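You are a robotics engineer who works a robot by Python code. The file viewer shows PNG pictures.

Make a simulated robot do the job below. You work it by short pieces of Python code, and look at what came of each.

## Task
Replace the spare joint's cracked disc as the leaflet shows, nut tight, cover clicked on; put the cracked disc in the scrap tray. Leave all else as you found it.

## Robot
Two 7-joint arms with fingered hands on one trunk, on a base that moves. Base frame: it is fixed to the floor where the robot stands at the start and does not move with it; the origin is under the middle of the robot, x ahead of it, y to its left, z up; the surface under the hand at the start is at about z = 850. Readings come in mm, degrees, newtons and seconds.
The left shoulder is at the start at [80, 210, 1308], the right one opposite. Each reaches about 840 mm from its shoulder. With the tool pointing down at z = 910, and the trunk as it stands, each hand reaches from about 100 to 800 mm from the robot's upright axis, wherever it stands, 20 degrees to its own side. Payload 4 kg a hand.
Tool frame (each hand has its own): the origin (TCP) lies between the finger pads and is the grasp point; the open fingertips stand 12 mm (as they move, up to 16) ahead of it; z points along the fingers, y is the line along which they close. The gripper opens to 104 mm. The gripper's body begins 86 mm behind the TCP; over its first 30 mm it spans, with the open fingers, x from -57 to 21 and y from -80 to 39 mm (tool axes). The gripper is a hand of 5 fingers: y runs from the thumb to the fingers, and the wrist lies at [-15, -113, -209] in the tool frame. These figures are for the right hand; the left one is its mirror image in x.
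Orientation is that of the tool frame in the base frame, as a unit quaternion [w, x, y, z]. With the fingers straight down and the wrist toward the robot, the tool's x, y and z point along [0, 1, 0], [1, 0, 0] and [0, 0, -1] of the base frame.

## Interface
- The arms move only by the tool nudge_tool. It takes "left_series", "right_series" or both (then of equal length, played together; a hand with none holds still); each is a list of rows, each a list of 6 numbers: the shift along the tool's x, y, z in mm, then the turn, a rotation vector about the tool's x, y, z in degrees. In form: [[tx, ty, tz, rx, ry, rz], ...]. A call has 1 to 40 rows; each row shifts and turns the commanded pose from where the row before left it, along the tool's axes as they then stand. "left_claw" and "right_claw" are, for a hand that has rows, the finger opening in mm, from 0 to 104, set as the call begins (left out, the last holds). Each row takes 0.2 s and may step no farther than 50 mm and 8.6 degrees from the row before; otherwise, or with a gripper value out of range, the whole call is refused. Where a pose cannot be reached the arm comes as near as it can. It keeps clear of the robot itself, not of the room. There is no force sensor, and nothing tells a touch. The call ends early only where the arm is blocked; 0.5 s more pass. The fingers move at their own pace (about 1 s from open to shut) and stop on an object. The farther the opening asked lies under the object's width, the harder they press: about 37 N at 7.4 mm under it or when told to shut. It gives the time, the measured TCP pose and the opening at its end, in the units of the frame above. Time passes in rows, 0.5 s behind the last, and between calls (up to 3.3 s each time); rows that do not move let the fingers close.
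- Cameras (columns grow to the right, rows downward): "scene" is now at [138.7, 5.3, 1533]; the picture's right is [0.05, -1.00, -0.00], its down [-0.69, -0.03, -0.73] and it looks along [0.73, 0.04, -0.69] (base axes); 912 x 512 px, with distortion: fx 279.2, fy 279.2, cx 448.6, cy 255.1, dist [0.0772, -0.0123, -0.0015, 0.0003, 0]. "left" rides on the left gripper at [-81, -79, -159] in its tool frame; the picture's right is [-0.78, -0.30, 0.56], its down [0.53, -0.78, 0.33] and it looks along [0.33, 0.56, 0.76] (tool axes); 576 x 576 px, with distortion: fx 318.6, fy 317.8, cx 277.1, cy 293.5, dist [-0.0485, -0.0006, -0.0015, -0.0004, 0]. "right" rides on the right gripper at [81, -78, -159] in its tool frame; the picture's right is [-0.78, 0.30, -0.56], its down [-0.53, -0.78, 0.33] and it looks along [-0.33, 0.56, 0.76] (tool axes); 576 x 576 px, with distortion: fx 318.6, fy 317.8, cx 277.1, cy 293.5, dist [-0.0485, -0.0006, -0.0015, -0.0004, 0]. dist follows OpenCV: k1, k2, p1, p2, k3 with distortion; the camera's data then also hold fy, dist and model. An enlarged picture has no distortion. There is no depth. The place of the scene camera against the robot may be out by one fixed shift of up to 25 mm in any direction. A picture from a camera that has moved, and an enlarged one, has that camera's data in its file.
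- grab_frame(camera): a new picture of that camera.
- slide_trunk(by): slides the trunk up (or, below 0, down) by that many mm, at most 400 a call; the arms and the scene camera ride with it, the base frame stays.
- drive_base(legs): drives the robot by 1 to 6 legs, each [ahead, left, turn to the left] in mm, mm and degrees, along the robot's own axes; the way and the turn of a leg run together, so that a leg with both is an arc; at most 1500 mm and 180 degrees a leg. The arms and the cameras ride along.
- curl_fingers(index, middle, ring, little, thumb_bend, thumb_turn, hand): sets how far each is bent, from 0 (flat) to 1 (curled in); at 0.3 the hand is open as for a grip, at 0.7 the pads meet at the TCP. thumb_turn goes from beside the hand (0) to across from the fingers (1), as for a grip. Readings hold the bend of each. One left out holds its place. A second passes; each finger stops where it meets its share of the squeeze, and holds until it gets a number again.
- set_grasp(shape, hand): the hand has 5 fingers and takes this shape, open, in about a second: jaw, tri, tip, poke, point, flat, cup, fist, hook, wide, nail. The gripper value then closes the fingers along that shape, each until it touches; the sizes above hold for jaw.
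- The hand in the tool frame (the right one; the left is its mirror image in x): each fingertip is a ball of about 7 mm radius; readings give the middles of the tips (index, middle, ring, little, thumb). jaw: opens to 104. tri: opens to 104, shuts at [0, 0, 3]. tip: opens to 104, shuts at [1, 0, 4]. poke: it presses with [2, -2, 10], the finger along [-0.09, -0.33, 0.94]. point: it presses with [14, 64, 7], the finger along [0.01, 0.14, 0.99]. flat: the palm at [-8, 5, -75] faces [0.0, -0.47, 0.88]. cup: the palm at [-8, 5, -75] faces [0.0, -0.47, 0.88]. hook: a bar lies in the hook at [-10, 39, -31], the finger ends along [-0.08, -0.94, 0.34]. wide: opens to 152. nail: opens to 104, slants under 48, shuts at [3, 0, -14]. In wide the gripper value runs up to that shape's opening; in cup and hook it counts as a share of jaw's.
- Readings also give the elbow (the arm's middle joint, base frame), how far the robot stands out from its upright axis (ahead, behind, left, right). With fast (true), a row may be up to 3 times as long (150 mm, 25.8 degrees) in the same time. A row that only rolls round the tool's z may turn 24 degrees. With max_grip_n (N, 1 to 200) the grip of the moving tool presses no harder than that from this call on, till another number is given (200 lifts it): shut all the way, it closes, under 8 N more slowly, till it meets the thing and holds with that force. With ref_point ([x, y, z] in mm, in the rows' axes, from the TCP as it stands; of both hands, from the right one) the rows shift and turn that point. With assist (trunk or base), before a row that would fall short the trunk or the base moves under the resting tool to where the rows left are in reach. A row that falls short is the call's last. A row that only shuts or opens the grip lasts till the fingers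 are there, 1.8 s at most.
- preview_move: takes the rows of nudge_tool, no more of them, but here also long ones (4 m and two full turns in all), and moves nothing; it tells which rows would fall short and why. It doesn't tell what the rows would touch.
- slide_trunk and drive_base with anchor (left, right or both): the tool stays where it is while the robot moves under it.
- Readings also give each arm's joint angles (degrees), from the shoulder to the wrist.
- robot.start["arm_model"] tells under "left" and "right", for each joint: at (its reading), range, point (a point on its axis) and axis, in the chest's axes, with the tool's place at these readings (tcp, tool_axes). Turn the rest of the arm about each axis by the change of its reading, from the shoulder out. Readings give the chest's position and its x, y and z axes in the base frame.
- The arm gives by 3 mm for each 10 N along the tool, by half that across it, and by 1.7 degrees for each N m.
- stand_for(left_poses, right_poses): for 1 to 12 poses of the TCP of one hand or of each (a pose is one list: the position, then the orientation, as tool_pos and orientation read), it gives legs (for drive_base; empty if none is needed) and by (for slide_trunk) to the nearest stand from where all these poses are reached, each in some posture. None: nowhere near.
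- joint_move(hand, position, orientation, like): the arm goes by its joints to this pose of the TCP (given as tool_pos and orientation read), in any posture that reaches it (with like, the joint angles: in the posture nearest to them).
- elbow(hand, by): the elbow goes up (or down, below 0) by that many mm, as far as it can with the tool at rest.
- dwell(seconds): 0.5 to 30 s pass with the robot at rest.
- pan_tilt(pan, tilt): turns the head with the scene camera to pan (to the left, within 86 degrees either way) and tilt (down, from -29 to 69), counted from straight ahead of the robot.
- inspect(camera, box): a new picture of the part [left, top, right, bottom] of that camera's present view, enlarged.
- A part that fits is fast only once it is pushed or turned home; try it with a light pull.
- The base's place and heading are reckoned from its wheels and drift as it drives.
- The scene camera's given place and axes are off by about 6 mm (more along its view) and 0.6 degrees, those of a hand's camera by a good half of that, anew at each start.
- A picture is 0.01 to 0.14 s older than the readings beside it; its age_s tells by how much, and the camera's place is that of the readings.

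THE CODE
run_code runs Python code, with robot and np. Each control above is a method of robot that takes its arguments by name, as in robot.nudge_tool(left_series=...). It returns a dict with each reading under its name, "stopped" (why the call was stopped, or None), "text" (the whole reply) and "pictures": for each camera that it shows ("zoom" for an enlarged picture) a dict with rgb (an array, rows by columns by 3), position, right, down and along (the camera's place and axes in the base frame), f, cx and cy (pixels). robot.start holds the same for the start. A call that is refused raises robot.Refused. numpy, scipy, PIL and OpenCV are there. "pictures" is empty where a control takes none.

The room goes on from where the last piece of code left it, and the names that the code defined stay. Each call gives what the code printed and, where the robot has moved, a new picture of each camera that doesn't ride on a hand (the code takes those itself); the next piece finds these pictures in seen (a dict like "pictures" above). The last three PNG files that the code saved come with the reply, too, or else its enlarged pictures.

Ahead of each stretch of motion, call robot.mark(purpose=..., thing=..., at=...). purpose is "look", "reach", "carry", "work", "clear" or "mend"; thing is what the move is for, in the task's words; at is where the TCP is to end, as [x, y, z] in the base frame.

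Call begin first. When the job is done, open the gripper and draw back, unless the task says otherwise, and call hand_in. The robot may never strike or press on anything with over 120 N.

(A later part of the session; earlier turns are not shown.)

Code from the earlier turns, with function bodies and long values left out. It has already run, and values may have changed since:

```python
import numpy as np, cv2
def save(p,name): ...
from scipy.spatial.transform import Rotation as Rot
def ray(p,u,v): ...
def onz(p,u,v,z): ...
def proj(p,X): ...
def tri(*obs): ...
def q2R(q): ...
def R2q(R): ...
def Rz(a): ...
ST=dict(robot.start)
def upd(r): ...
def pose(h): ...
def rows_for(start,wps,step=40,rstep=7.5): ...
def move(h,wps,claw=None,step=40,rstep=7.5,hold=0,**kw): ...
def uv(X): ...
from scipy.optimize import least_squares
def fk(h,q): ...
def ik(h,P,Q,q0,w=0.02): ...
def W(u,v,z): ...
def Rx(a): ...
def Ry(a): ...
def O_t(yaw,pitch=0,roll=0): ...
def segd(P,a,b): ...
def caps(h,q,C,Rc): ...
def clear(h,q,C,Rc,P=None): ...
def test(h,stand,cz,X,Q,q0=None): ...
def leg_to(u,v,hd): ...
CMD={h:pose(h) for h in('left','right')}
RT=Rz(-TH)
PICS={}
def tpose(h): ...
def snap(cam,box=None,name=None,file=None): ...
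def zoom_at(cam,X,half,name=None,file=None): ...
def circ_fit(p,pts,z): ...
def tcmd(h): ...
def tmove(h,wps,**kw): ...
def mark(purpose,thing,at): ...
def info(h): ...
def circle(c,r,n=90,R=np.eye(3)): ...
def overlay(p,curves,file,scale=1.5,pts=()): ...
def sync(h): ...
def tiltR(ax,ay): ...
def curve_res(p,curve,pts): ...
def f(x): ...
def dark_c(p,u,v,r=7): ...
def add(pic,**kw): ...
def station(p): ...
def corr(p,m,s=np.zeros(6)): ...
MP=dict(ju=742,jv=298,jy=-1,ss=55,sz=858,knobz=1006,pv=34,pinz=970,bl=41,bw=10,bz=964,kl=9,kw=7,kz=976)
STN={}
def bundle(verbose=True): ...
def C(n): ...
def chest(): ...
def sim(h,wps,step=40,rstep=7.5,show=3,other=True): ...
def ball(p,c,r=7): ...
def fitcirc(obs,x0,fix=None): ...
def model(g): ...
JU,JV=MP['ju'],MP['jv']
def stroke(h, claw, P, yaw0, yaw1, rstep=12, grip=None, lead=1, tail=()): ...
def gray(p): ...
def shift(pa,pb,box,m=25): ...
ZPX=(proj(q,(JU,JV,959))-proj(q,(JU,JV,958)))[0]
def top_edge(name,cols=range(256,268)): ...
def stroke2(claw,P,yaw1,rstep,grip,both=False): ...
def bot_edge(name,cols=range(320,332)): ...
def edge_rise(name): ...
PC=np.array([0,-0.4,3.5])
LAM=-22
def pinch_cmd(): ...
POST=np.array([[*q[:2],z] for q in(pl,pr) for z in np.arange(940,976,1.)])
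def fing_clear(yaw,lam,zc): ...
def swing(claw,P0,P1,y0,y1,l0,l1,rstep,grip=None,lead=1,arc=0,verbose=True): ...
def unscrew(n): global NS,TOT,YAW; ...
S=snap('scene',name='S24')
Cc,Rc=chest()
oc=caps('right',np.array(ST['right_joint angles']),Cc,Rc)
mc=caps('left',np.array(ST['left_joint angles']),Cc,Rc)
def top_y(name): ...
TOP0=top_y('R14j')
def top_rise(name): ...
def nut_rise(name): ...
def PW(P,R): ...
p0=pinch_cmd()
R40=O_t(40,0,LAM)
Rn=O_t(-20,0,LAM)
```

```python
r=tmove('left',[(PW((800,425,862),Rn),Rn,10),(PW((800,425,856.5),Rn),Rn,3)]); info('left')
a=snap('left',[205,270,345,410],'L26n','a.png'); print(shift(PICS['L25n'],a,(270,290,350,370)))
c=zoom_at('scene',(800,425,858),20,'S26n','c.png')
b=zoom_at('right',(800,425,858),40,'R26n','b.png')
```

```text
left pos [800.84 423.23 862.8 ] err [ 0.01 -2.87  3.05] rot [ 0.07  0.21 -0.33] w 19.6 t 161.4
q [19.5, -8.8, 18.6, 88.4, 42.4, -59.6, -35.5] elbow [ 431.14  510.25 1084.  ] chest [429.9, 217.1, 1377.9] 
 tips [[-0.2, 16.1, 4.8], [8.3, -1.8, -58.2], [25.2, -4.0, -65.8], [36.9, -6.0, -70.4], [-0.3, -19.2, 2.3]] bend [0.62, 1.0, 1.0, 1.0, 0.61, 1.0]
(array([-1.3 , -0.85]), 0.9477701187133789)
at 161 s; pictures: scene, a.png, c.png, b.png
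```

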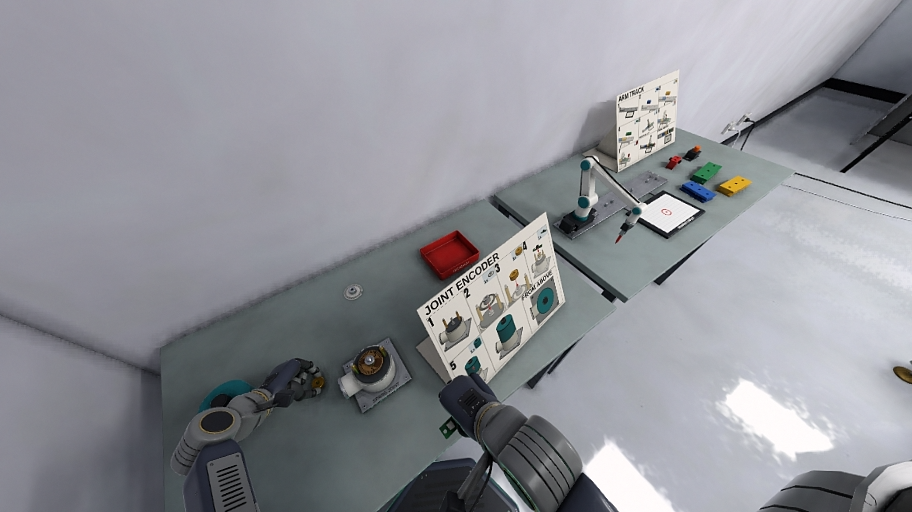

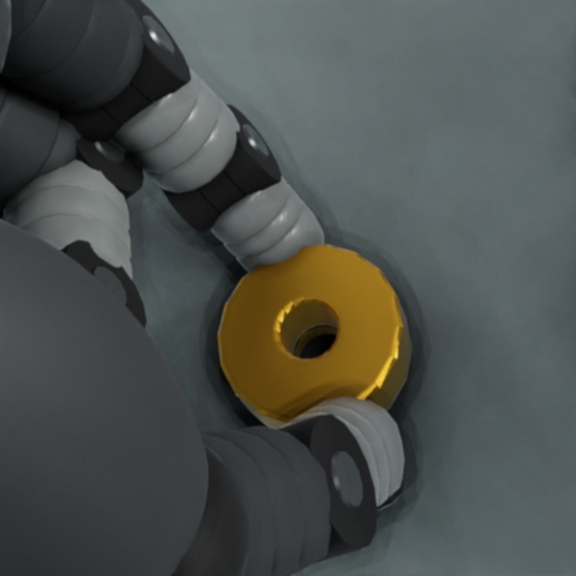

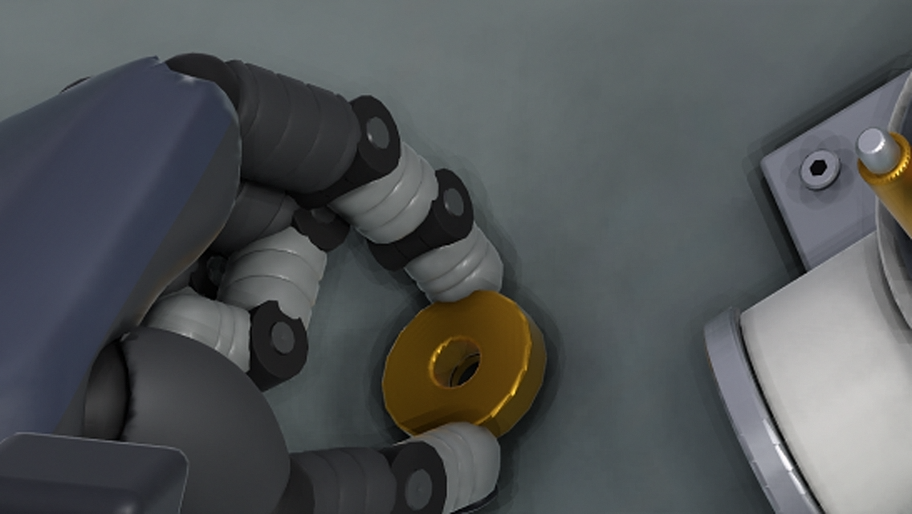

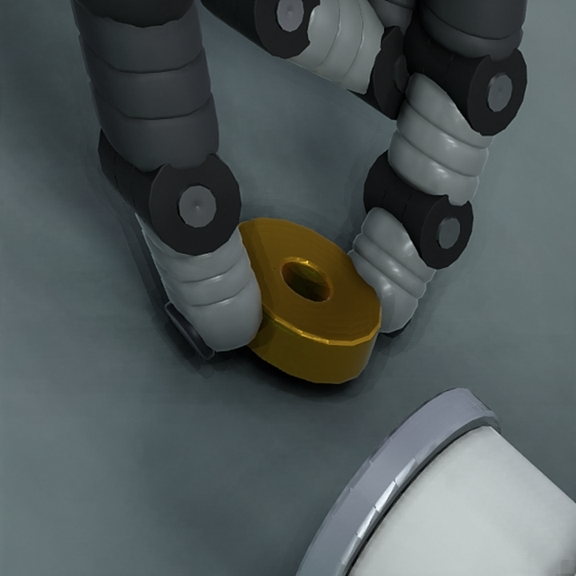

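```python
for yaw in (-25,-32,-40,-48): print(yaw,fing_clear(yaw,0,938.7))
NUT_SET=(tpose('left'),tcmd('left'))
mark('reach','cracked disc',(JU,JV,942))
r=tmove('left',[(PW((800,424,858),Rn),Rn)],claw=34,hold=2)
a=snap('left',[205,270,345,410],'L27n')
Rd=O_t(-36)
r=tmove('left',[(PW((800,424,900),Rn),Rn,21),(PW((790,405,985),O_t(-26,0,-14)),O_t(-26,0,-14),30),(PW((755,330,997),O_t(-34,0,-4)),O_t(-34,0,-4),30),(PW((739.8,298.2,985),Rd),Rd,20),(PW((739.8,298.2,968),Rd),Rd,17)]); info('left')
a=zoom_at('left',(JU,JV,945),70,'L28j','a.png')
b=snap('right',[200,70,300,170],'R28j','b.png')
c=zoom_at('right',(800,425,858),40,'R28n','c.png')
```

```text
-25 {'thumb': 19.5, 'index': 21.6, 'mid': 13.7, 'ring': 6.9, 'little': 9.7}
-32 {'thumb': 15.9, 'index': 18.8, 'mid': 15.6, 'ring': 10.4, 'little': 12.7}
-40 {'thumb': 11.7, 'index': 14.8, 'mid': 17.9, 'ring': 14.1, 'little': 16.4}
-48 {'thumb': 7.4, 'index': 10.3, 'mid': 20.2, 'ring': 17.5, 'little': 20.1}
left pos [798.21 424.98 864.4 ] err [-2.62 -0.11  3.15] rot [ 0.07  0.37 -0.36] w 33.4 t 162.4
left pos [737.58 298.05 972.2 ] err [-2.55  0.08  0.7 ] rot [-0.03  0.41  0.01] w 34.4 t 165.0
q [-0.9, -11.9, -5.9, 116.1, -1.4, -67.5, 0.6] elbow [ 426.31  546.08 1088.1 ] chest [429.9, 216.8, 1377.8] 
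 tips [[0.4, 24.3, 4.3], [8.2, -3.9, -46.5], [25.2, -6.4, -56.0], [36.9, -8.4, -62.2], [0.8, -24.6, 3.2]] bend [0.56, 0.93, 0.95, 0.96, 0.57, 1.0]
at 165 s; pictures: scene, a.png, b.png, c.png
```

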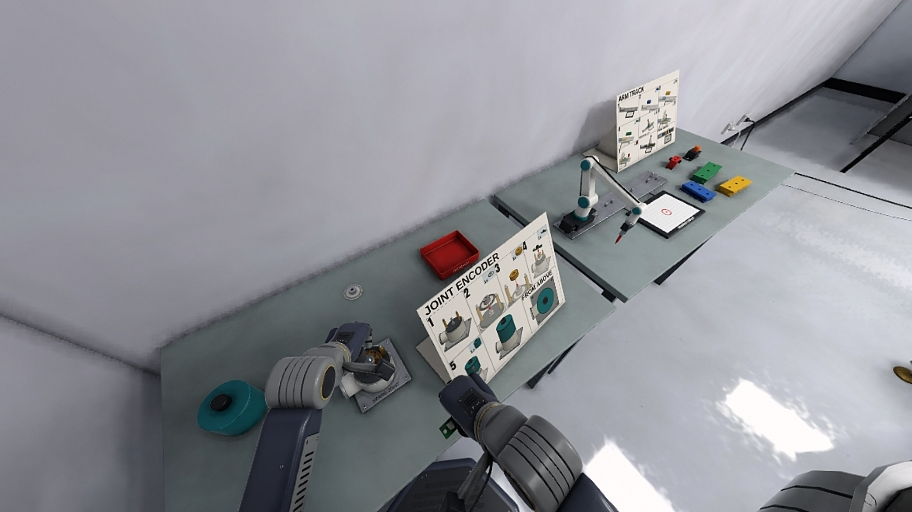

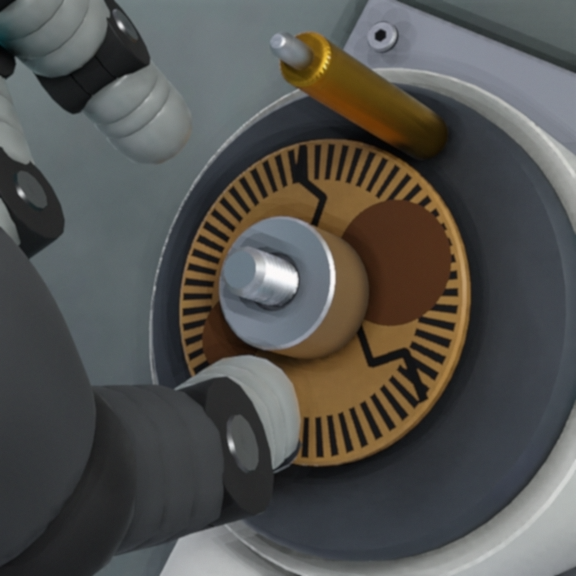

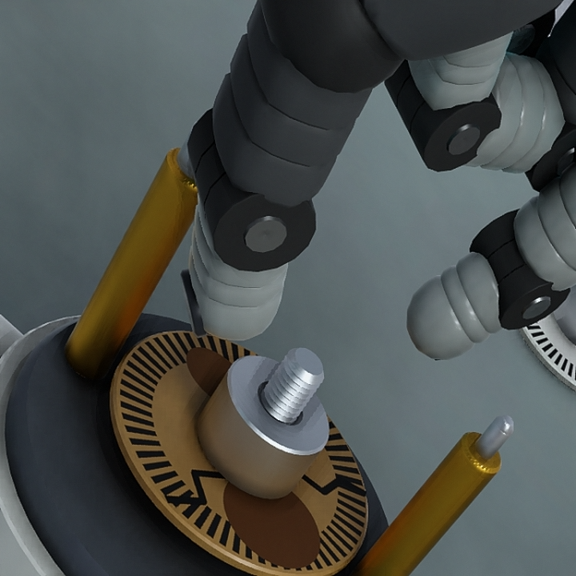

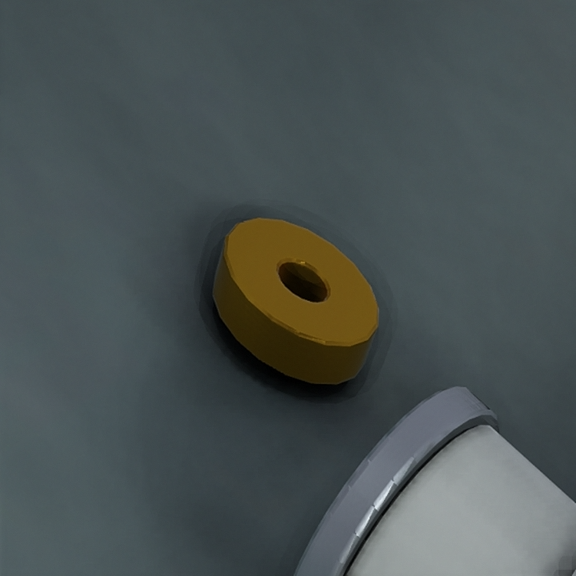

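```python
MP['shz']=955
add('L28j',shaft=(238,269),pinR=(278,41),sBR=(382,36,8))
add('R28j',shaft=(309,362),pinR=(508,422))
add('R25j',shaft=(309,362),pinR=(508,422),pinL=(213,129))
add('S25j',shaft=(451,343),pinR=(578,220),pinL=(276,403),sBL=(233,426,9),sBR=(644,175,9))
bundle(); JU,JV=MP['ju'],MP['jv']; print(STN[station(PICS['L28j'])])
print('hub top',fitcirc([('L28j',[(280,217),(317,232),(334,275),(320,322),(275,350),(235,330),(219,285),(240,232)]),('R28j',[(228,380),(237,410),(270,442),(310,455),(329,432),(250,357)])],[JU,JV,944.5,11]))
print('bore',fitcirc([('L28j',[(297,285),(290,302),(292,262),(275,308)]),('R28j',[(259,395),(266,413),(285,425),(298,424)])],[JU,JV,944.5,4]))
print('disc',fitcirc([('L28j',[(330,139),(400,160),(455,225),(469,300),(440,390),(380,448),(320,465),(179,310),(200,225),(260,160)])],[JU,JV,930.5,28],(JU,JV)))
overlay(C('L28j'),[circle((JU,JV,MP['shz']),3),circle((JU,JV,944.8),11),circle((JU,JV,930.7),28),circle((JU,JV,944.8),4),circle((JU,JV,930.7),11)],'a.png')
overlay(C('R28j'),[circle((JU,JV,MP['shz']),3),circle((JU,JV,944.8),11),circle((JU,JV,930.7),28),circle((JU,JV,944.8),4),circle((JU,JV,930.7),11)],'b.png')
```

```text
{'ju': (739.1, 0.82), 'jv': (297.67, 0.5), 'jy': (-1.04, 0.12), 'ss': (54.98, 0.13), 'sz': (861.13, 1.15), 'knobz': (1007.39, 1.36), 'pv': (34.01, 0.08), 'pinz': (975.49, 1.06), 'bl': (40.06, 0.11), 'bw': (10.9, 0.06), 'bz': (969.77, 1.07), 'kl': (9.49, 0.09), 'kw': (7.57, 0.07), 'kz': (982.61, 1.07), 'nutz': (958.53, 1.08), 'shz': (955.74, 1.09)}
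{'left': array([ 1.11,  0.2 , -0.25, -0.2 ,  0.27, -0.03]), 'right': array([ 2.52,  0.33,  0.11,  0.09, -0.2 ,  0.02]), 'scene': array([ -3.87, -22.02,   2.95,  -0.22,   0.21,   0.29])}
  big ('L7b', 'kBL') [-0.01  2.63]
  big ('L7b', 'kFR') [ 0.33 -2.47]
  big ('R8j', 'bFL') [-0.26 -2.81]
  big ('L8', 'bFL') [ 0.31 -2.32]
tips [-0.8   0.1   0.16 -0.36 -0.23  0.69]
[ 0.14 -0.38  0.09 -0.06 -0.02 -0.01]
hub top (array([738.88, 297.59, 944.5 ,  10.9 ]), 1.9)
bore (array([739.1 , 297.6 , 944.37,   4.5 ]), 1.1)
disc (array([739.1 , 297.67, 930.19,  28.1 ]), 1.4)
at 165 s; pictures: a.png, b.png
```

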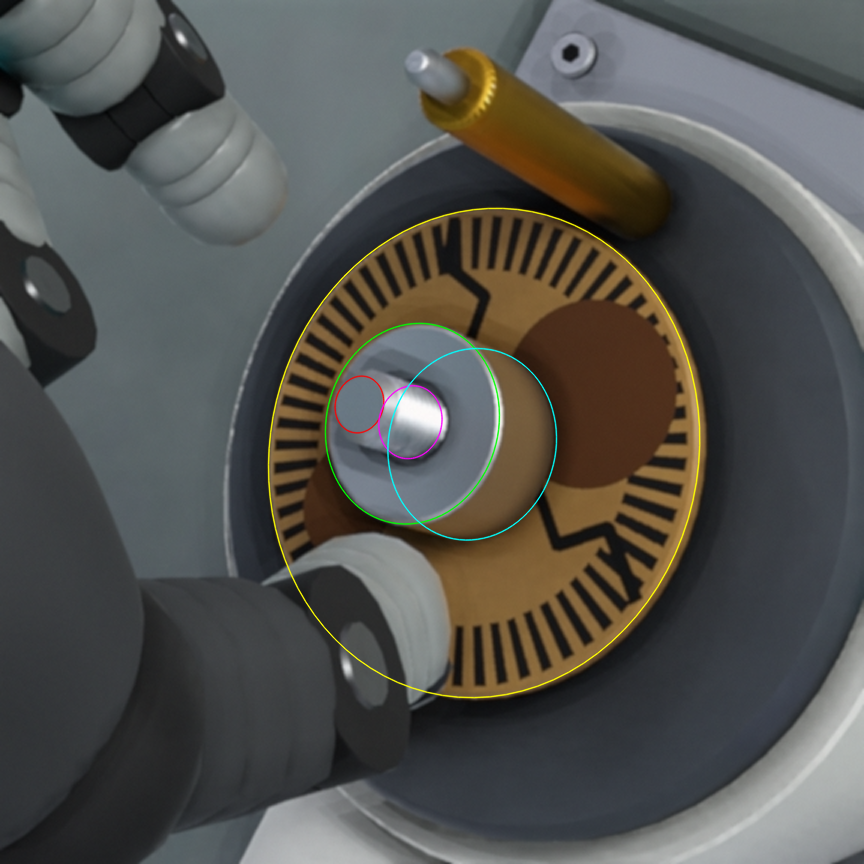

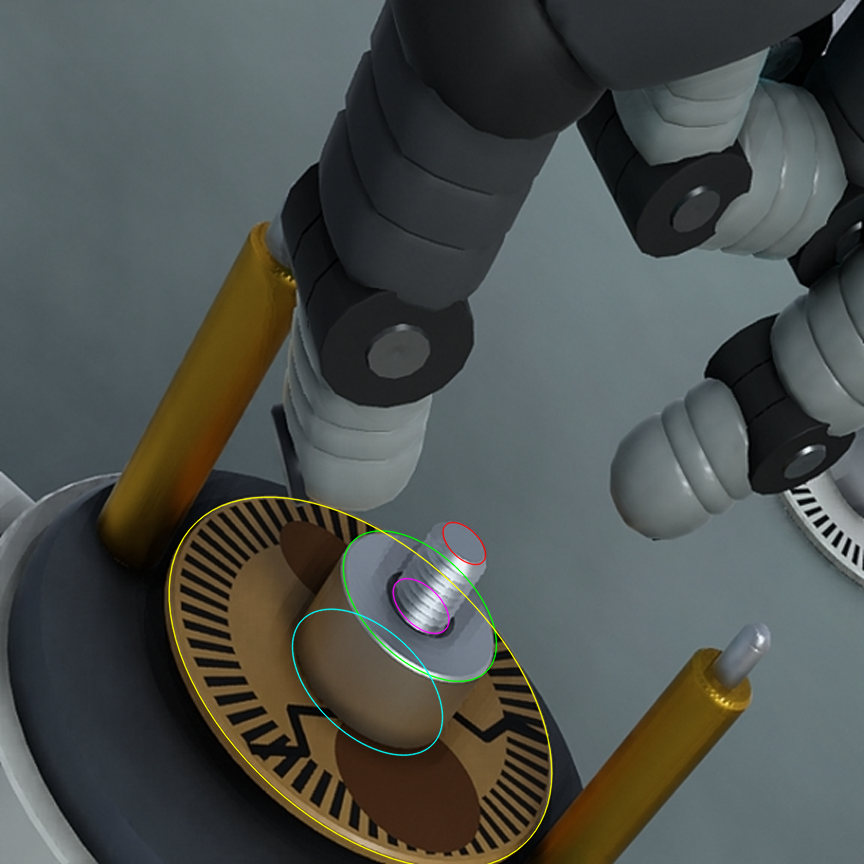

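```python
r=tmove('left',[(PW((741.0,298.2,947),Rd),Rd,12),(PW((741.0,298.2,937.6),Rd),Rd,10)],claw=28)
p,R=tpose('left'); print('pinch',p+R@PC)
a=snap('left',[205,270,345,410],'L29j','a.png')
b=snap('right',[200,70,300,170],'R29j','b.png')
```

```text
left pos [739.51 297.52 942.6 ] err [-1.82 -0.44  1.5 ] rot [-0.1   0.5   0.01] w 30.3 t 166.1
pinch [739.15 297.75 939.1 ]
at 166 s; pictures: scene, a.png, b.png
```

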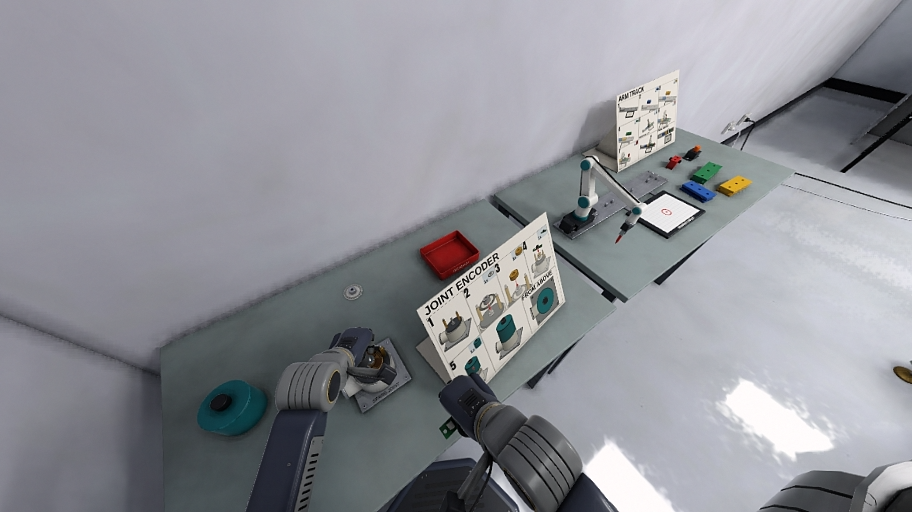

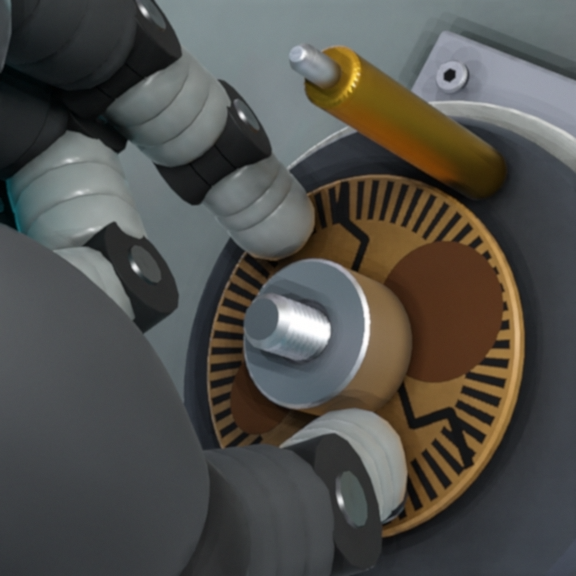

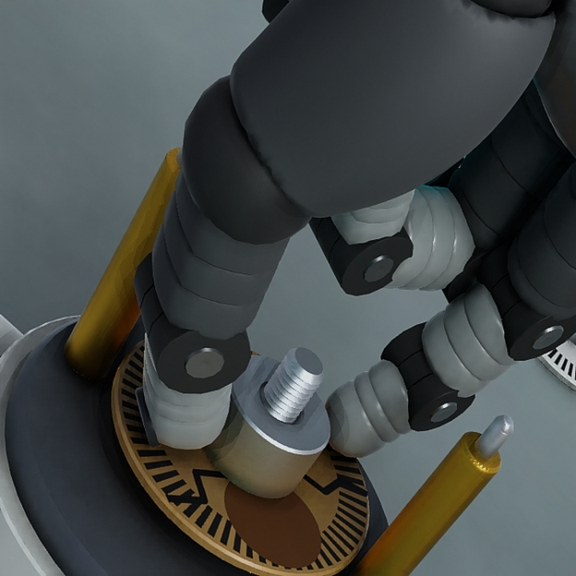

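```python
r=tmove('left',[],claw=0,hold=1,max_grip_n=10); info('left')
a=snap('left',[205,270,345,410],'L30j')
HUB_GRIP=(tpose('left'),tcmd('left'))
mark('work','cracked disc',(JU,JV,975))
r=tmove('left',[(PW((740.4,298.2,946),Rd),Rd,3),(PW((740.2,298.2,958),Rd),Rd,6)]); info('left')
a=snap('left',[205,270,345,410],'L31j','a.png')
b=snap('right',[200,70,300,170],'R31j','b.png')
```

```text
left pos [739.97 297.71 942.9 ] err [-1.35 -0.26  1.8 ] rot [-0.03  0.41  0.01] w 18.7 t 167.0
q [-0.7, -13.3, -5.4, 111.4, -1.0, -61.3, -0.1] elbow [ 419.06  547.84 1091.1 ] chest [430.0, 216.5, 1377.8] 
 tips [[-1.3, 14.8, 4.0], [8.2, -3.9, -46.5], [24.5, -6.9, -54.6], [36.1, -7.8, -62.5], [-0.8, -20.5, 2.8]] bend [0.64, 0.93, 0.95, 0.96, 0.6, 1.0]
left pos [739.11 296.61 963.  ] err [-1.41 -1.35  1.5 ] rot [-0.1   0.5   0.01] w 15.2 t 168.6
q [-0.8, -12.3, -5.7, 114.4, -1.2, -65.4, 0.4] elbow [ 425.77  541.46 1089.6 ] chest [429.9, 216.6, 1377.8] 
 tips [[-0.2, 13.5, 4.1], [7.7, -1.8, -57.2], [25.5, -5.6, -64.4], [35.7, -5.9, -69.2], [0.5, -19.6, 2.9]] bend [0.64, 1.0, 1.0, 1.0, 0.62, 1.0]
at 169 s; pictures: scene, a.png, b.png
```

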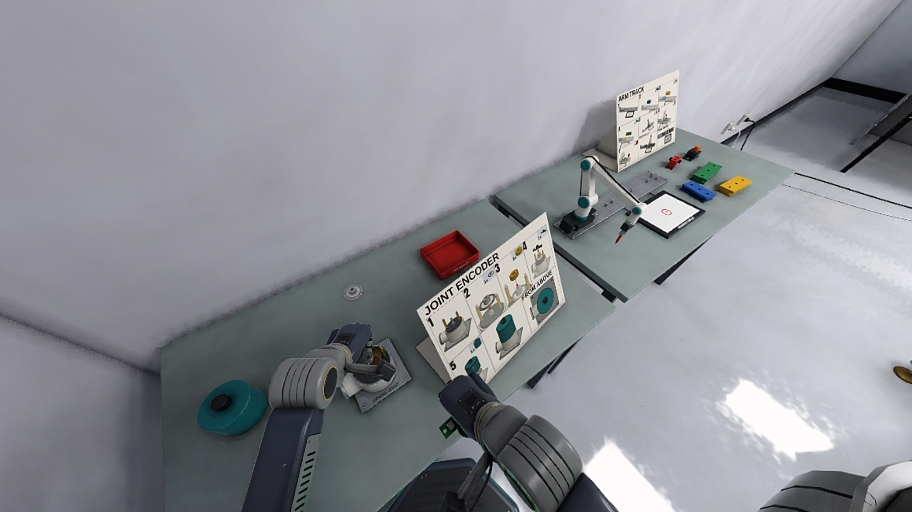

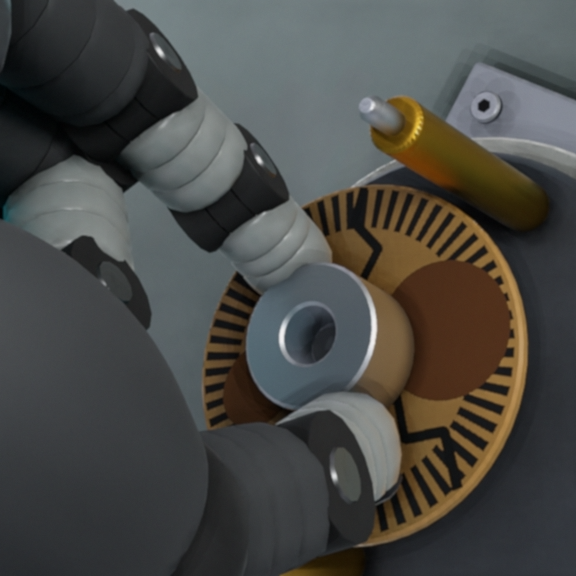

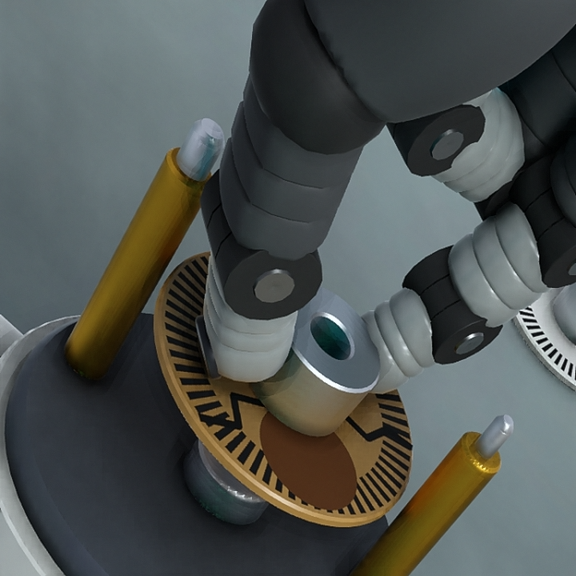

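```python
def edge_pts(p,curve,search=8,sign=0,chan=None,keep=None):
    # snap projected curve points to the strongest edge along the normal
    q=proj(p,curve); im=cv2.GaussianBlur(np.asarray(p['rgb']).astype(np.float32),(0,0),0.9); out=[]
    from scipy.ndimage import map_coordinates as mc_
    for i in range(len(q)-1):
        t=q[i+1]-q[i-1 if i else -2]; n=np.array([t[1],-t[0]])/np.linalg.norm(t); s=np.arange(-search,search+.01,.25)
        P=q[i]+s[:,None]*n
        if P.min()<1 or P[:,0].max()>im.shape[1]-2 or P[:,1].max()>im.shape[0]-2: continue
        v=np.stack([mc_(im[...,c],[P[:,1],P[:,0]],order=1) for c in range(3)],1); g=np.linalg.norm(np.gradient(v,axis=0),axis=1); j=g.argmax()
        if 0<j<len(s)-1 and g[j]>1.5: out.append(P[j])
    return np.array(out)
def fit_part(obs,x0,prior=1e-3):
    # obs: (picture, dz along the axis, radius, points); x: centre and tilt
    def f(x):
        R=tiltR(x[3],x[4])
        return np.r_[np.concatenate([curve_res(C(n),circle(x[:3]+R[:,2]*dz,r,200,R),pts) for n,dz,r,pts in obs]),prior*(x-x0)]
    s=least_squares(f,np.array(x0,float),loss='soft_l1'); return s.x,round(float(np.sqrt(np.mean(s.fun**2))),2)
add('L31j',pinR=(368,105),sBR=(486,106,8)); add('R31j',pinR=(508,421),pinL=(212,128)); bundle(False)
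obs=[('L31j',0,10.9,[(320,263),(360,280),(376,325),(362,372),(246,350),(262,295),(262,392)]),('L31j',0,4.6,[(312,302),(337,330),(303,366),(279,338)]),
 ('L31j',-14.1,28,[(380,184),(440,200),(500,265),(521,350),(500,440),(450,510),(203,400),(215,320)]),
 ('R31j',0,10.9,[(379,372),(355,392),(320,378),(350,305)]),('R31j',-14.1,28,[(195,253),(162,285),(165,350),(205,430),(270,490),(340,519),(395,495),(412,440)])]
x,e=fit_part(obs,[739,297,964,0,0]); R=tiltR(x[3],x[4]); print(x,e,'disc bottom centre',x[:3]-16*R[:,2])
for n,fn in(('L31j','a.png'),('R31j','b.png')): overlay(C(n),[circle(x[:3],10.9,90,R),circle(x[:3],4.6,90,R),circle(x[:3]-14.1*R[:,2],28,90,R),circle((JU,JV,955.7),3)],fn)
```

```text
[738.31 296.66 963.23   4.57  -0.42] 2.17 disc bottom centre [738.42 297.94 947.28]
at 169 s; pictures: a.png, b.png
```

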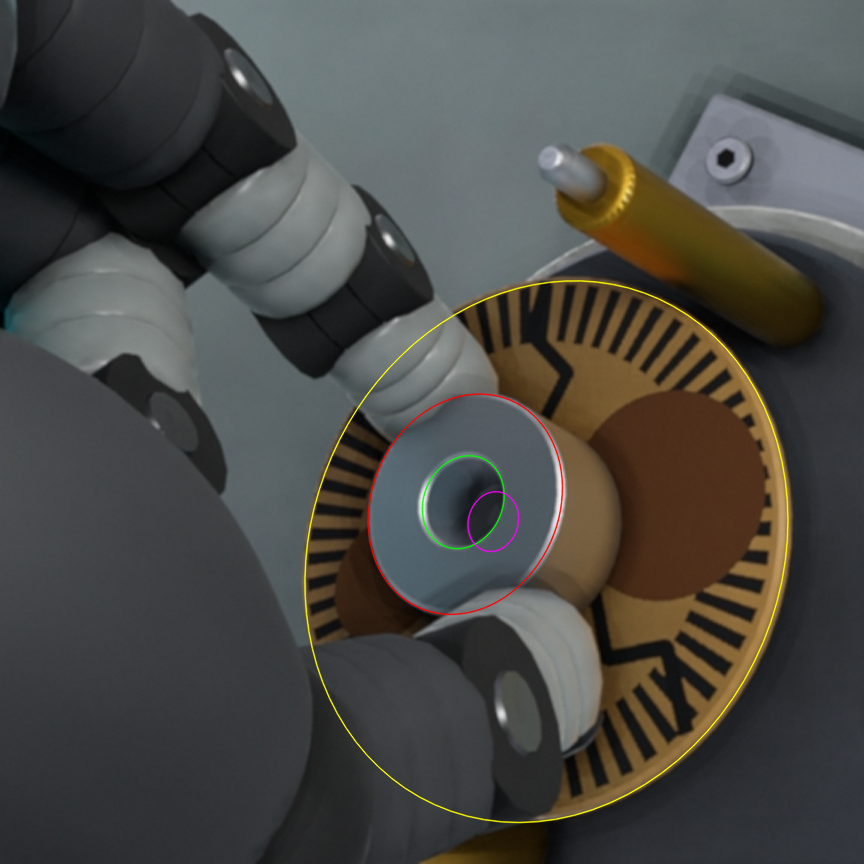

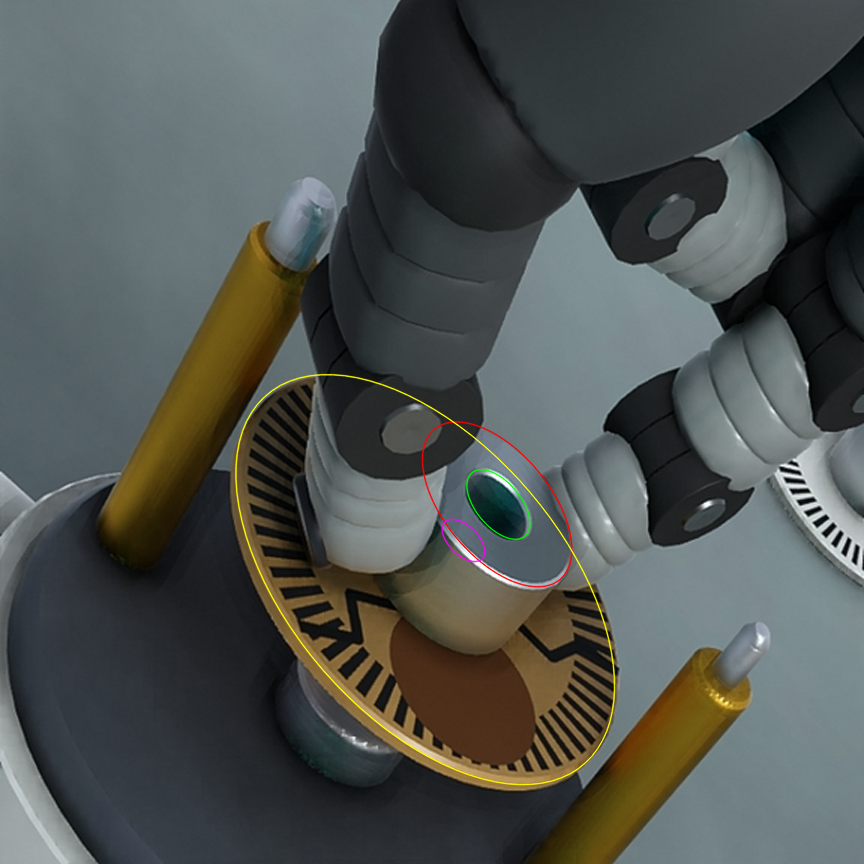

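```python
def sim2(h,start,q,cz,wps,step=40,rstep=7.5,show=2):
    Cc,Rc=chest(); Cc=Cc.copy(); Cc[2]=cz; p,R=start
    rows,_=rows_for((p,R),wps,step,rstep)
    for i,r in enumerate(rows):
        p=p+R@np.array(r[:3]); R=R@Rot.from_rotvec(np.radians(r[3:])).as_matrix()
        q,e=ik(h,Rc.T@(p-Cc),Rc.T@R,q); c=clear(h,q,Cc,Rc); k=min(c,key=c.get)
        cj=clear(h,q,Cc,Rc,POST); kj=min(cj,key=cj.get)
        if i%show==0 or i==len(rows)-1 or c[k]<35 or e>1: print(i,np.round(p),np.round(q),f'e {e:.1f}',k,c[k],'posts',kj,cj[kj],'elb',np.round(Cc+Rc@fk(h,q)[2][3]))
    return (p,R),q
for n,x,z in [('t_fl',(312,412),885),('t_bl',(50,375),885),('t_br',(218,98),885),('t_fr',(507,87),885),('t_flb',(318,466),851)]: print(n,onz(C('L1t'),*x,z))
w1=[((740.2,298.7,975),Rd,7),((740.2,298.7,1000),Rd,13),((830,280,1025),O_t(-40,3)),((905,215,1030),O_t(-48,8))]
st,q=sim2('left',tcmd('left'),np.array(ST['left_joint angles']),1378,w1)
for dz,pt,tg in [(-90,15,(932,-45,868)),(-90,22,(932,-45,872)),(-110,15,(932,-45,868))]:
    print('--',dz,pt)
    w2=[((935,90,945),O_t(-60,pt*0.8)),((932,-40,920),O_t(-66,pt)),(tg,O_t(-66,pt),20)]
    sim2('left',(st[0]+[0,0,dz],st[1]),q,1378+dz,w2)
```

```text
t_fl [876.78   0.63 885.  ]
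t_bl [1004.38    0.8   885.  ]
t_br [1005.23 -155.77  885.  ]
t_fr [ 878.69 -155.45  885.  ]
t_flb [877.72   2.79 851.  ]
0 [740. 298. 968.] [ -1. -12.  -5. 115.  -1. -66.  -0.] e 0.0 cam 91 posts fing -3 elb [ 424.  545. 1088.]
2 [740. 299. 987.] [ -1. -10.  -6. 118.  -1. -71.  -0.] e 0.0 cam 96 posts fing 4 elb [ 431.  542. 1087.]
4 [ 770.  292. 1008.] [  1.  -3.  -4. 116.   3. -75.  -4.] e 0.0 cam 89 posts fing 36 elb [ 461.  521. 1080.]
6 [ 830.  280. 1025.] [  4.   8.  -1. 108.   8. -77. -11.] e 0.0 cam 86 posts fing 91 elb [ 513.  493. 1079.]
8 [ 880.  237. 1028.] [  4.  18.  -2.  95.  13. -72. -17.] e 0.0 cam 80 posts fing 138 elb [ 559.  470. 1087.]
9 [ 905.  215. 1030.] [  4.  23.  -2.  88.  16. -69. -20.] e 0.0 cam 86 posts fore 146 elb [ 581.  459. 1095.]
-- -90 15
0 [912. 184. 941.] [  2.  27.  -3.  83.  17. -66. -21.] e 0.0 cam 57 posts fore 59 elb [ 596.  448. 1012.]
2 [927. 121. 944.] [ -1.  35.  -4.  70.  21. -60. -24.] e 0.0 cam 63 posts fore 50 elb [ 626.  422. 1032.]
4 [934.  58. 939.] [ -6.  43.  -5.  55.  24. -52. -27.] e 0.0 cam 68 posts fore 53 elb [ 648.  392. 1056.]
6 [933.  -7. 926.] [-11.  52.  -5.  36.  28. -42. -31.] e 0.0 fore 54 posts fore 69 elb [ 663.  355. 1089.]
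8 [932. -42. 903.] [-15.  61.  -2.  16.  35. -31. -42.] e 0.0 fore 35 posts fore 82 elb [ 671.  326. 1124.]
9 [932. -43. 885.] [-15.  63.   0.   8.  39. -26. -49.] e 0.0 fore 33 posts fore 84 elb [ 675.  318. 1136.]
10 [932. -45. 868.] [-15.  65.   3.   2.  42. -23. -56.] e 4.4 fore 31 posts fore 81 elb [ 675.  315. 1142.]
-- -90 22
0 [912. 184. 941.] [  2.  26.  -3.  83.  18. -65. -21.] e 0.0 cam 57 posts fore 58 elb [ 592.  451. 1010.]
2 [927. 121. 944.] [ -1.  32.  -4.  72.  24. -56. -27.] e 0.0 cam 61 posts fore 46 elb [ 616.  430. 1024.]
4 [934.  58. 939.] [ -5.  39.  -5.  58.  29. -47. -31.] e 0.0 cam 68 posts fore 41 elb [ 635.  405. 1043.]
6 [933.  -7. 926.] [-10.  47.  -5.  41.  35. -36. -37.] e 0.0 fore 63 posts fore 52 elb [ 652.  370. 1071.]
8 [932. -42. 904.] [-14.  54.  -3.  24.  45. -27. -50.] e 0.0 fore 48 posts fore 56 elb [ 661.  343. 1098.]
10 [932. -45. 872.] [-15.  59.   4.  10.  56. -22. -70.] e 0.0 fore 43 posts fore 54 elb [ 665.  328. 1116.]
-- -110 15
0 [912. 184. 926.] [  2.  27.  -3.  83.  17. -67. -20.] e 0.0 cam 61 posts fore 44 elb [598. 447. 992.]
2 [927. 121. 939.] [ -1.  36.  -4.  71.  20. -63. -23.] e 0.0 cam 64 posts fore 38 elb [ 630.  420. 1014.]
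4 [934.  58. 939.] [ -6.  44.  -5.  57.  23. -55. -26.] e 0.0 cam 68 posts fore 40 elb [ 651.  390. 1039.]
6 [933.  -7. 926.] [-11.  53.  -5.  39.  27. -45. -29.] e 0.0 fore 56 posts fore 58 elb [ 664.  355. 1071.]
8 [932. -42. 903.] [-14.  60.  -4.  22.  32. -35. -37.] e 0.0 fore 40 posts fore 67 elb [ 671.  329. 1100.]
10 [932. -45. 868.] [-15.  64.   0.   8.  38. -26. -49.] e 0.0 fore 36 posts fore 67 elb [ 675.  317. 1118.]
at 169 s; pictures: none, as the robot has not moved
```

```python
RIM=np.array([[u,-1.5,884] for u in np.arange(878,1005,2.)]+[[879,v,884] for v in np.arange(-155,0,2.)])
def rim_clear(P,R):
    p=PW(P,R); T=lambda t:p+R@np.array(t,float)
    segs=[((0,-22,3),(0,-31,-17),9),((0,-31,-17),(0,-44,-42),11),((0,-44,-42),(0,-45,-75),20),((9,5,-33),(40,0,-48),9),((0,20,4),(0,32,-10),8)]
    return round(min(segd(RIM,T(a),T(b))-r for a,b,r in segs),1)
Cc,Rc=chest(); res=[]
for dz in (-100,-115):
  for tg in [(925,-50,878),(930,-55,878),(922,-56,880)]:
    for yaw in (-58,-68):
      for pt in (12,18,24):
        R=O_t(yaw,pt); C2=Cc+[0,0,dz]
        q,e=ik('left',Rc.T@(PW(tg,R)-C2),Rc.T@R,np.array([-14,54,-3,24,40,-27,-45.]))
        c=clear('left',q,C2,Rc)
        if e<1: print(dz,tg,yaw,pt,'elbow',round(q[3]),'leaf',min(c.values()),'rim',rim_clear(tg,R),'posts',min(clear('left',q,C2,Rc,POST).values()))
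```

```text
-100 (925, -50, 878) -58 12 elbow 13 leaf 18 rim 9.4 posts 78
-100 (925, -50, 878) -58 18 elbow 22 leaf 28 rim 3.8 posts 51
-100 (925, -50, 878) -58 24 elbow 27 leaf 36 rim -2.1 posts 31
-100 (925, -50, 878) -68 18 elbow 14 leaf 38 rim 3.2 posts 62
-100 (925, -50, 878) -68 24 elbow 19 leaf 50 rim -1.3 posts 39
-100 (930, -55, 878) -58 12 elbow 5 leaf 14 rim 10.9 posts 92
-100 (930, -55, 878) -58 18 elbow 17 leaf 25 rim 4.7 posts 59
-100 (930, -55, 878) -58 24 elbow 23 leaf 34 rim -1.7 posts 37
-100 (930, -55, 878) -68 18 elbow 5 leaf 33 rim 3.9 posts 77
-100 (930, -55, 878) -68 24 elbow 13 leaf 44 rim -2.2 posts 49
-100 (922, -56, 880) -58 12 elbow 12 leaf 13 rim 13.1 posts 83
-100 (922, -56, 880) -58 18 elbow 21 leaf 23 rim 6.8 posts 55
-100 (922, -56, 880) -58 24 elbow 26 leaf 31 rim 0.5 posts 35
-100 (922, -56, 880) -68 18 elbow 12 leaf 33 rim 6.0 posts 66
-100 (922, -56, 880) -68 24 elbow 18 leaf 45 rim -0.2 posts 42
-115 (925, -50, 878) -58 12 elbow 18 leaf 23 rim 9.4 posts 65
-115 (925, -50, 878) -58 18 elbow 26 leaf 32 rim 3.8 posts 40
-115 (925, -50, 878) -58 24 elbow 31 leaf 39 rim -2.1 posts 22
-115 (925, -50, 878) -68 12 elbow 9 leaf 31 rim 7.0 posts 80
-115 (925, -50, 878) -68 18 elbow 19 leaf 45 rim 3.2 posts 50
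-115 (925, -50, 878) -68 24 elbow 24 leaf 56 rim -1.3 posts 28
-115 (930, -55, 878) -58 12 elbow 12 leaf 19 rim 10.9 posts 76
-115 (930, -55, 878) -58 18 elbow 22 leaf 30 rim 4.7 posts 47
-115 (930, -55, 878) -58 24 elbow 27 leaf 38 rim -1.7 posts 27
-115 (930, -55, 878) -68 18 elbow 13 leaf 39 rim 3.9 posts 60
-115 (930, -55, 878) -68 24 elbow 19 leaf 51 rim -2.2 posts 36
-115 (922, -56, 880) -58 12 elbow 17 leaf 17 rim 13.1 posts 69
-115 (922, -56, 880) -58 18 elbow 25 leaf 27 rim 6.8 posts 44
-115 (922, -56, 880) -58 24 elbow 30 leaf 34 rim 0.5 posts 26
-115 (922, -56, 880) -68 12 elbow 7 leaf 26 rim 12.0 posts 85
-115 (922, -56, 880) -68 18 elbow 18 leaf 39 rim 6.0 posts 53
-115 (922, -56, 880) -68 24 elbow 23 leaf 51 rim -0.2 posts 31
at 169 s; pictures: none, as the robot has not moved
```

```python
def tmove2(wl,wr,**kw):
    cv=lambda w:[(RT.T@np.array(x[0],float),None if x[1] is None else RT.T@x[1])+tuple(x[2:]) for x in w]
    rl,el=rows_for(CMD['left'],cv(wl)); rr,er=rows_for(CMD['right'],cv(wr)); n=max(len(rl),len(rr))
    rl+=[[0]*6]*(n-len(rl)); rr+=[[0]*6]*(n-len(rr))
    r=upd(robot.nudge_tool(left_series=rl,right_series=rr,**kw))
    for h,e in(('left',el),('right',er)):
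        CMD[h]=pose(h) if r['stopped'] else e
        print(h,tpose(h)[0],'err',RT@(pose(h)[0]-e[0]),'w',ST[h+'_width'],r['stopped'])
def slide(by,**kw):
    z0=ST['chest position'][2]; r=upd(robot.slide_trunk(by=by,**kw)); print('slide',r['stopped'],ST['chest position'][2]-z0)
    for h in CMD:
        if kw.get('anchor') not in(h,'both'): CMD[h]=(CMD[h][0]+[0,0,by],CMD[h][1])
        print(h,tpose(h)[0],'err',tpose(h)[0]-tcmd(h)[0])
Rt=O_t(-65,16)
mark('carry','cracked disc',PW((925,-50,881),Rt))
pr_=tcmd('right')[0]
w1=[((740.6,298.7,975),Rd,7),((740.6,298.7,1001),Rd,13),((830,280,1035),O_t(-40,3)),((905,215,1055),O_t(-48,8))]
tmove2(w1,[(pr_+[0,0,30],None,4)])
a=snap('left',[205,270,345,410],'L32j','a.png')
slide(-115); info('left'); info('right')
L33=snap('left',name='L33',file='b.png')
snap('right',None,'R33','c.png')
```

```text
left [ 901.22  210.98 1057.2 ] err [-3.78 -4.02  2.2 ] w 16.1 None
right [ 519.08  206.38 1032.2 ] err [-0.92  1.38  2.2 ] w 10.8 None
slide None -115.40000000000009
left [902.86 211.19 943.6 ] err [-2.14 -3.81  3.6 ]
right [518.95 206.43 916.  ] err [-1.05  1.43  1.  ]
q [3.8, 25.1, -2.8, 91.6, 15.1, -73.7, -17.5] elbow [596.67 455.64 983.7 ] chest [431.3, 217.5, 1263.0] 
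 tips [[-0.5, 12.7, 4.5], [8.0, -1.6, -56.3], [24.8, -4.4, -62.8], [36.9, -6.5, -68.6], [-1.4, -18.5, 2.6]] bend [0.64, 0.99, 1.0, 1.0, 0.62, 1.0]
q [-19.3, -27.2, -23.0, 135.7, -13.0, -73.0, 2.8] elbow [ 130.25  159.45 1004.8 ] chest [431.3, 217.5, 1263.0] 
 tips [[1.7, 12.0, 4.2], [-7.9, -1.9, -59.1], [-24.9, -3.7, -65.7], [-37.0, -5.6, -70.3], [-0.3, -12.8, 3.3]] bend [0.65, 1.0, 1.0, 1.0, 0.65, 1.0]
at 173 s; pictures: scene, a.png, b.png, c.png
```

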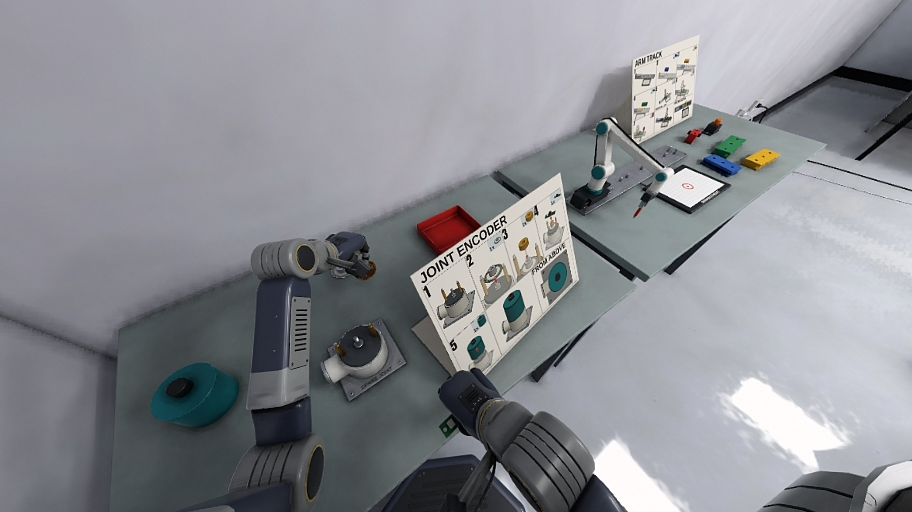

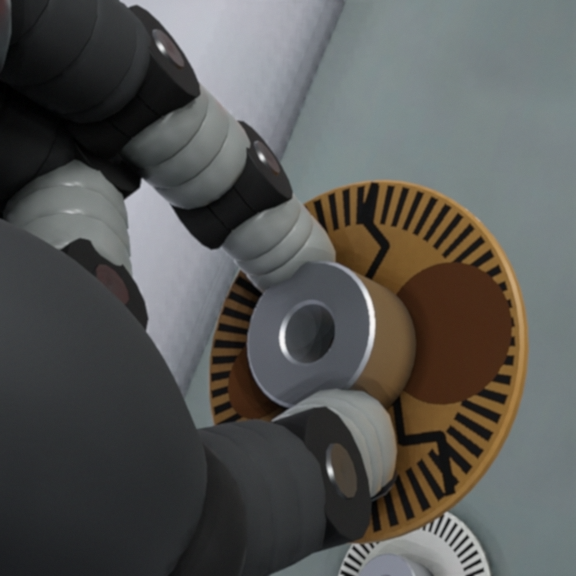

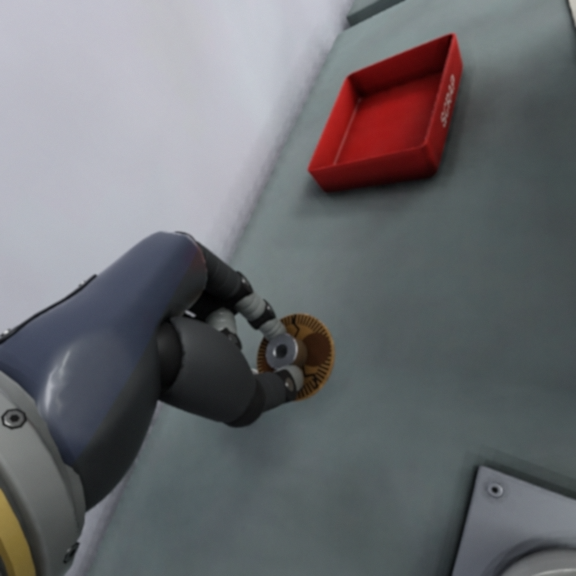

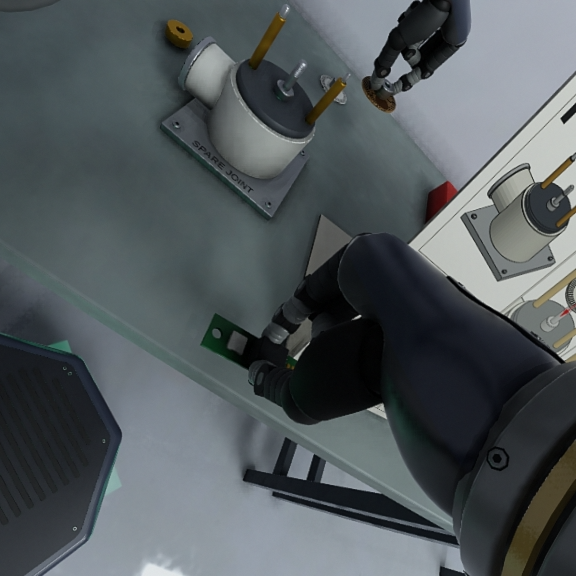

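```python
z=snap('left',[295,25,475,205],'L33t','a.png')
for n,a_,b_ in [('fl',(312,412),(425,145)),('bl',(50,375),(309,170)),('br',(218,98),(349,75)),('fr',(507,87),(455,34))]: print(n,tri((C('L1t'),*a_),(C('L33'),*b_)))
w2=[((932,95,950),O_t(-60,13)),((928,-35,932),Rt),(PW((927,-47,905),Rt),Rt,15)]
st,q=sim2('left',tcmd('left'),np.array(ST['left_joint angles']),1263,w2+[(PW((927,-47,879),Rt),Rt,15)],show=1)
rows,_=rows_for(CMD['left'],[(RT.T@np.array(w[0],float),RT.T@w[1]) for w in w2+[(PW((927,-47,879),Rt),Rt,15)]])
print(robot.preview_move(left_series=rows)['text'])
```

```text
fl (array([876.08,   2.71, 888.48]), [0.9, 0.9])
bl (array([1000.58,    4.01,  889.82]), [0.0, 0.0])
br (array([1001.39, -151.49,  889.12]), [0.5, 0.5])
fr (array([ 877.82, -153.82,  886.55]), [0.09, 0.09])
0 [912. 185. 942.] [  3.  29.  -3.  85.  17. -70. -19.] e 0.0 cam 57 posts fore 49 elb [605. 447. 990.]
1 [918. 155. 945.] [  1.  32.  -4.  80.  19. -67. -20.] e 0.0 cam 56 posts fore 43 elb [618. 435. 999.]
2 [925. 125. 948.] [ -1.  36.  -5.  74.  21. -64. -22.] e 0.0 cam 60 posts fore 38 elb [ 631.  423. 1009.]
3 [932.  95. 950.] [ -2.  40.  -5.  67.  23. -61. -25.] e 0.0 cam 65 posts fore 37 elb [ 644.  410. 1021.]
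4 [931.  63. 946.] [ -5.  43.  -6.  61.  23. -57. -25.] e 0.0 cam 63 posts fore 37 elb [ 649.  396. 1030.]
5 [930.  30. 941.] [ -8.  47.  -6.  54.  24. -52. -25.] e 0.0 cam 61 posts fore 41 elb [ 655.  380. 1043.]
6 [929.  -2. 936.] [-11.  51.  -6.  45.  25. -47. -26.] e 0.0 fore 58 posts fore 51 elb [ 661.  362. 1058.]
7 [928. -35. 932.] [-13.  56.  -6.  35.  27. -41. -28.] e 0.0 fore 43 posts fore 62 elb [ 667.  342. 1079.]
8 [927. -41. 920.] [-14.  57.  -6.  31.  28. -38. -30.] e 0.0 fore 40 posts fore 60 elb [ 667.  338. 1083.]
9 [927. -46. 908.] [-15.  58.  -5.  26.  29. -35. -32.] e 0.0 fore 38 posts fore 60 elb [ 667.  333. 1088.]
10 [927. -46. 895.] [-15.  58.  -5.  23.  31. -33. -34.] e 0.0 fore 39 posts fore 56 elb [ 667.  331. 1089.]
11 [927. -46. 882.] [-15.  59.  -4.  20.  33. -31. -37.] e 0.0 fore 40 posts fore 53 elb [ 667.  329. 1091.]
every row is in reach
left fingertips at the last pose, as now bent (base frame): [[838.0, -400.0, 885.0], [846.0, -369.0, 939.0], [862.0, -363.0, 944.0], [874.0, -360.0, 950.0], [837.0, -370.0, 877.0]]
at 173 s; pictures: scene, a.png
```

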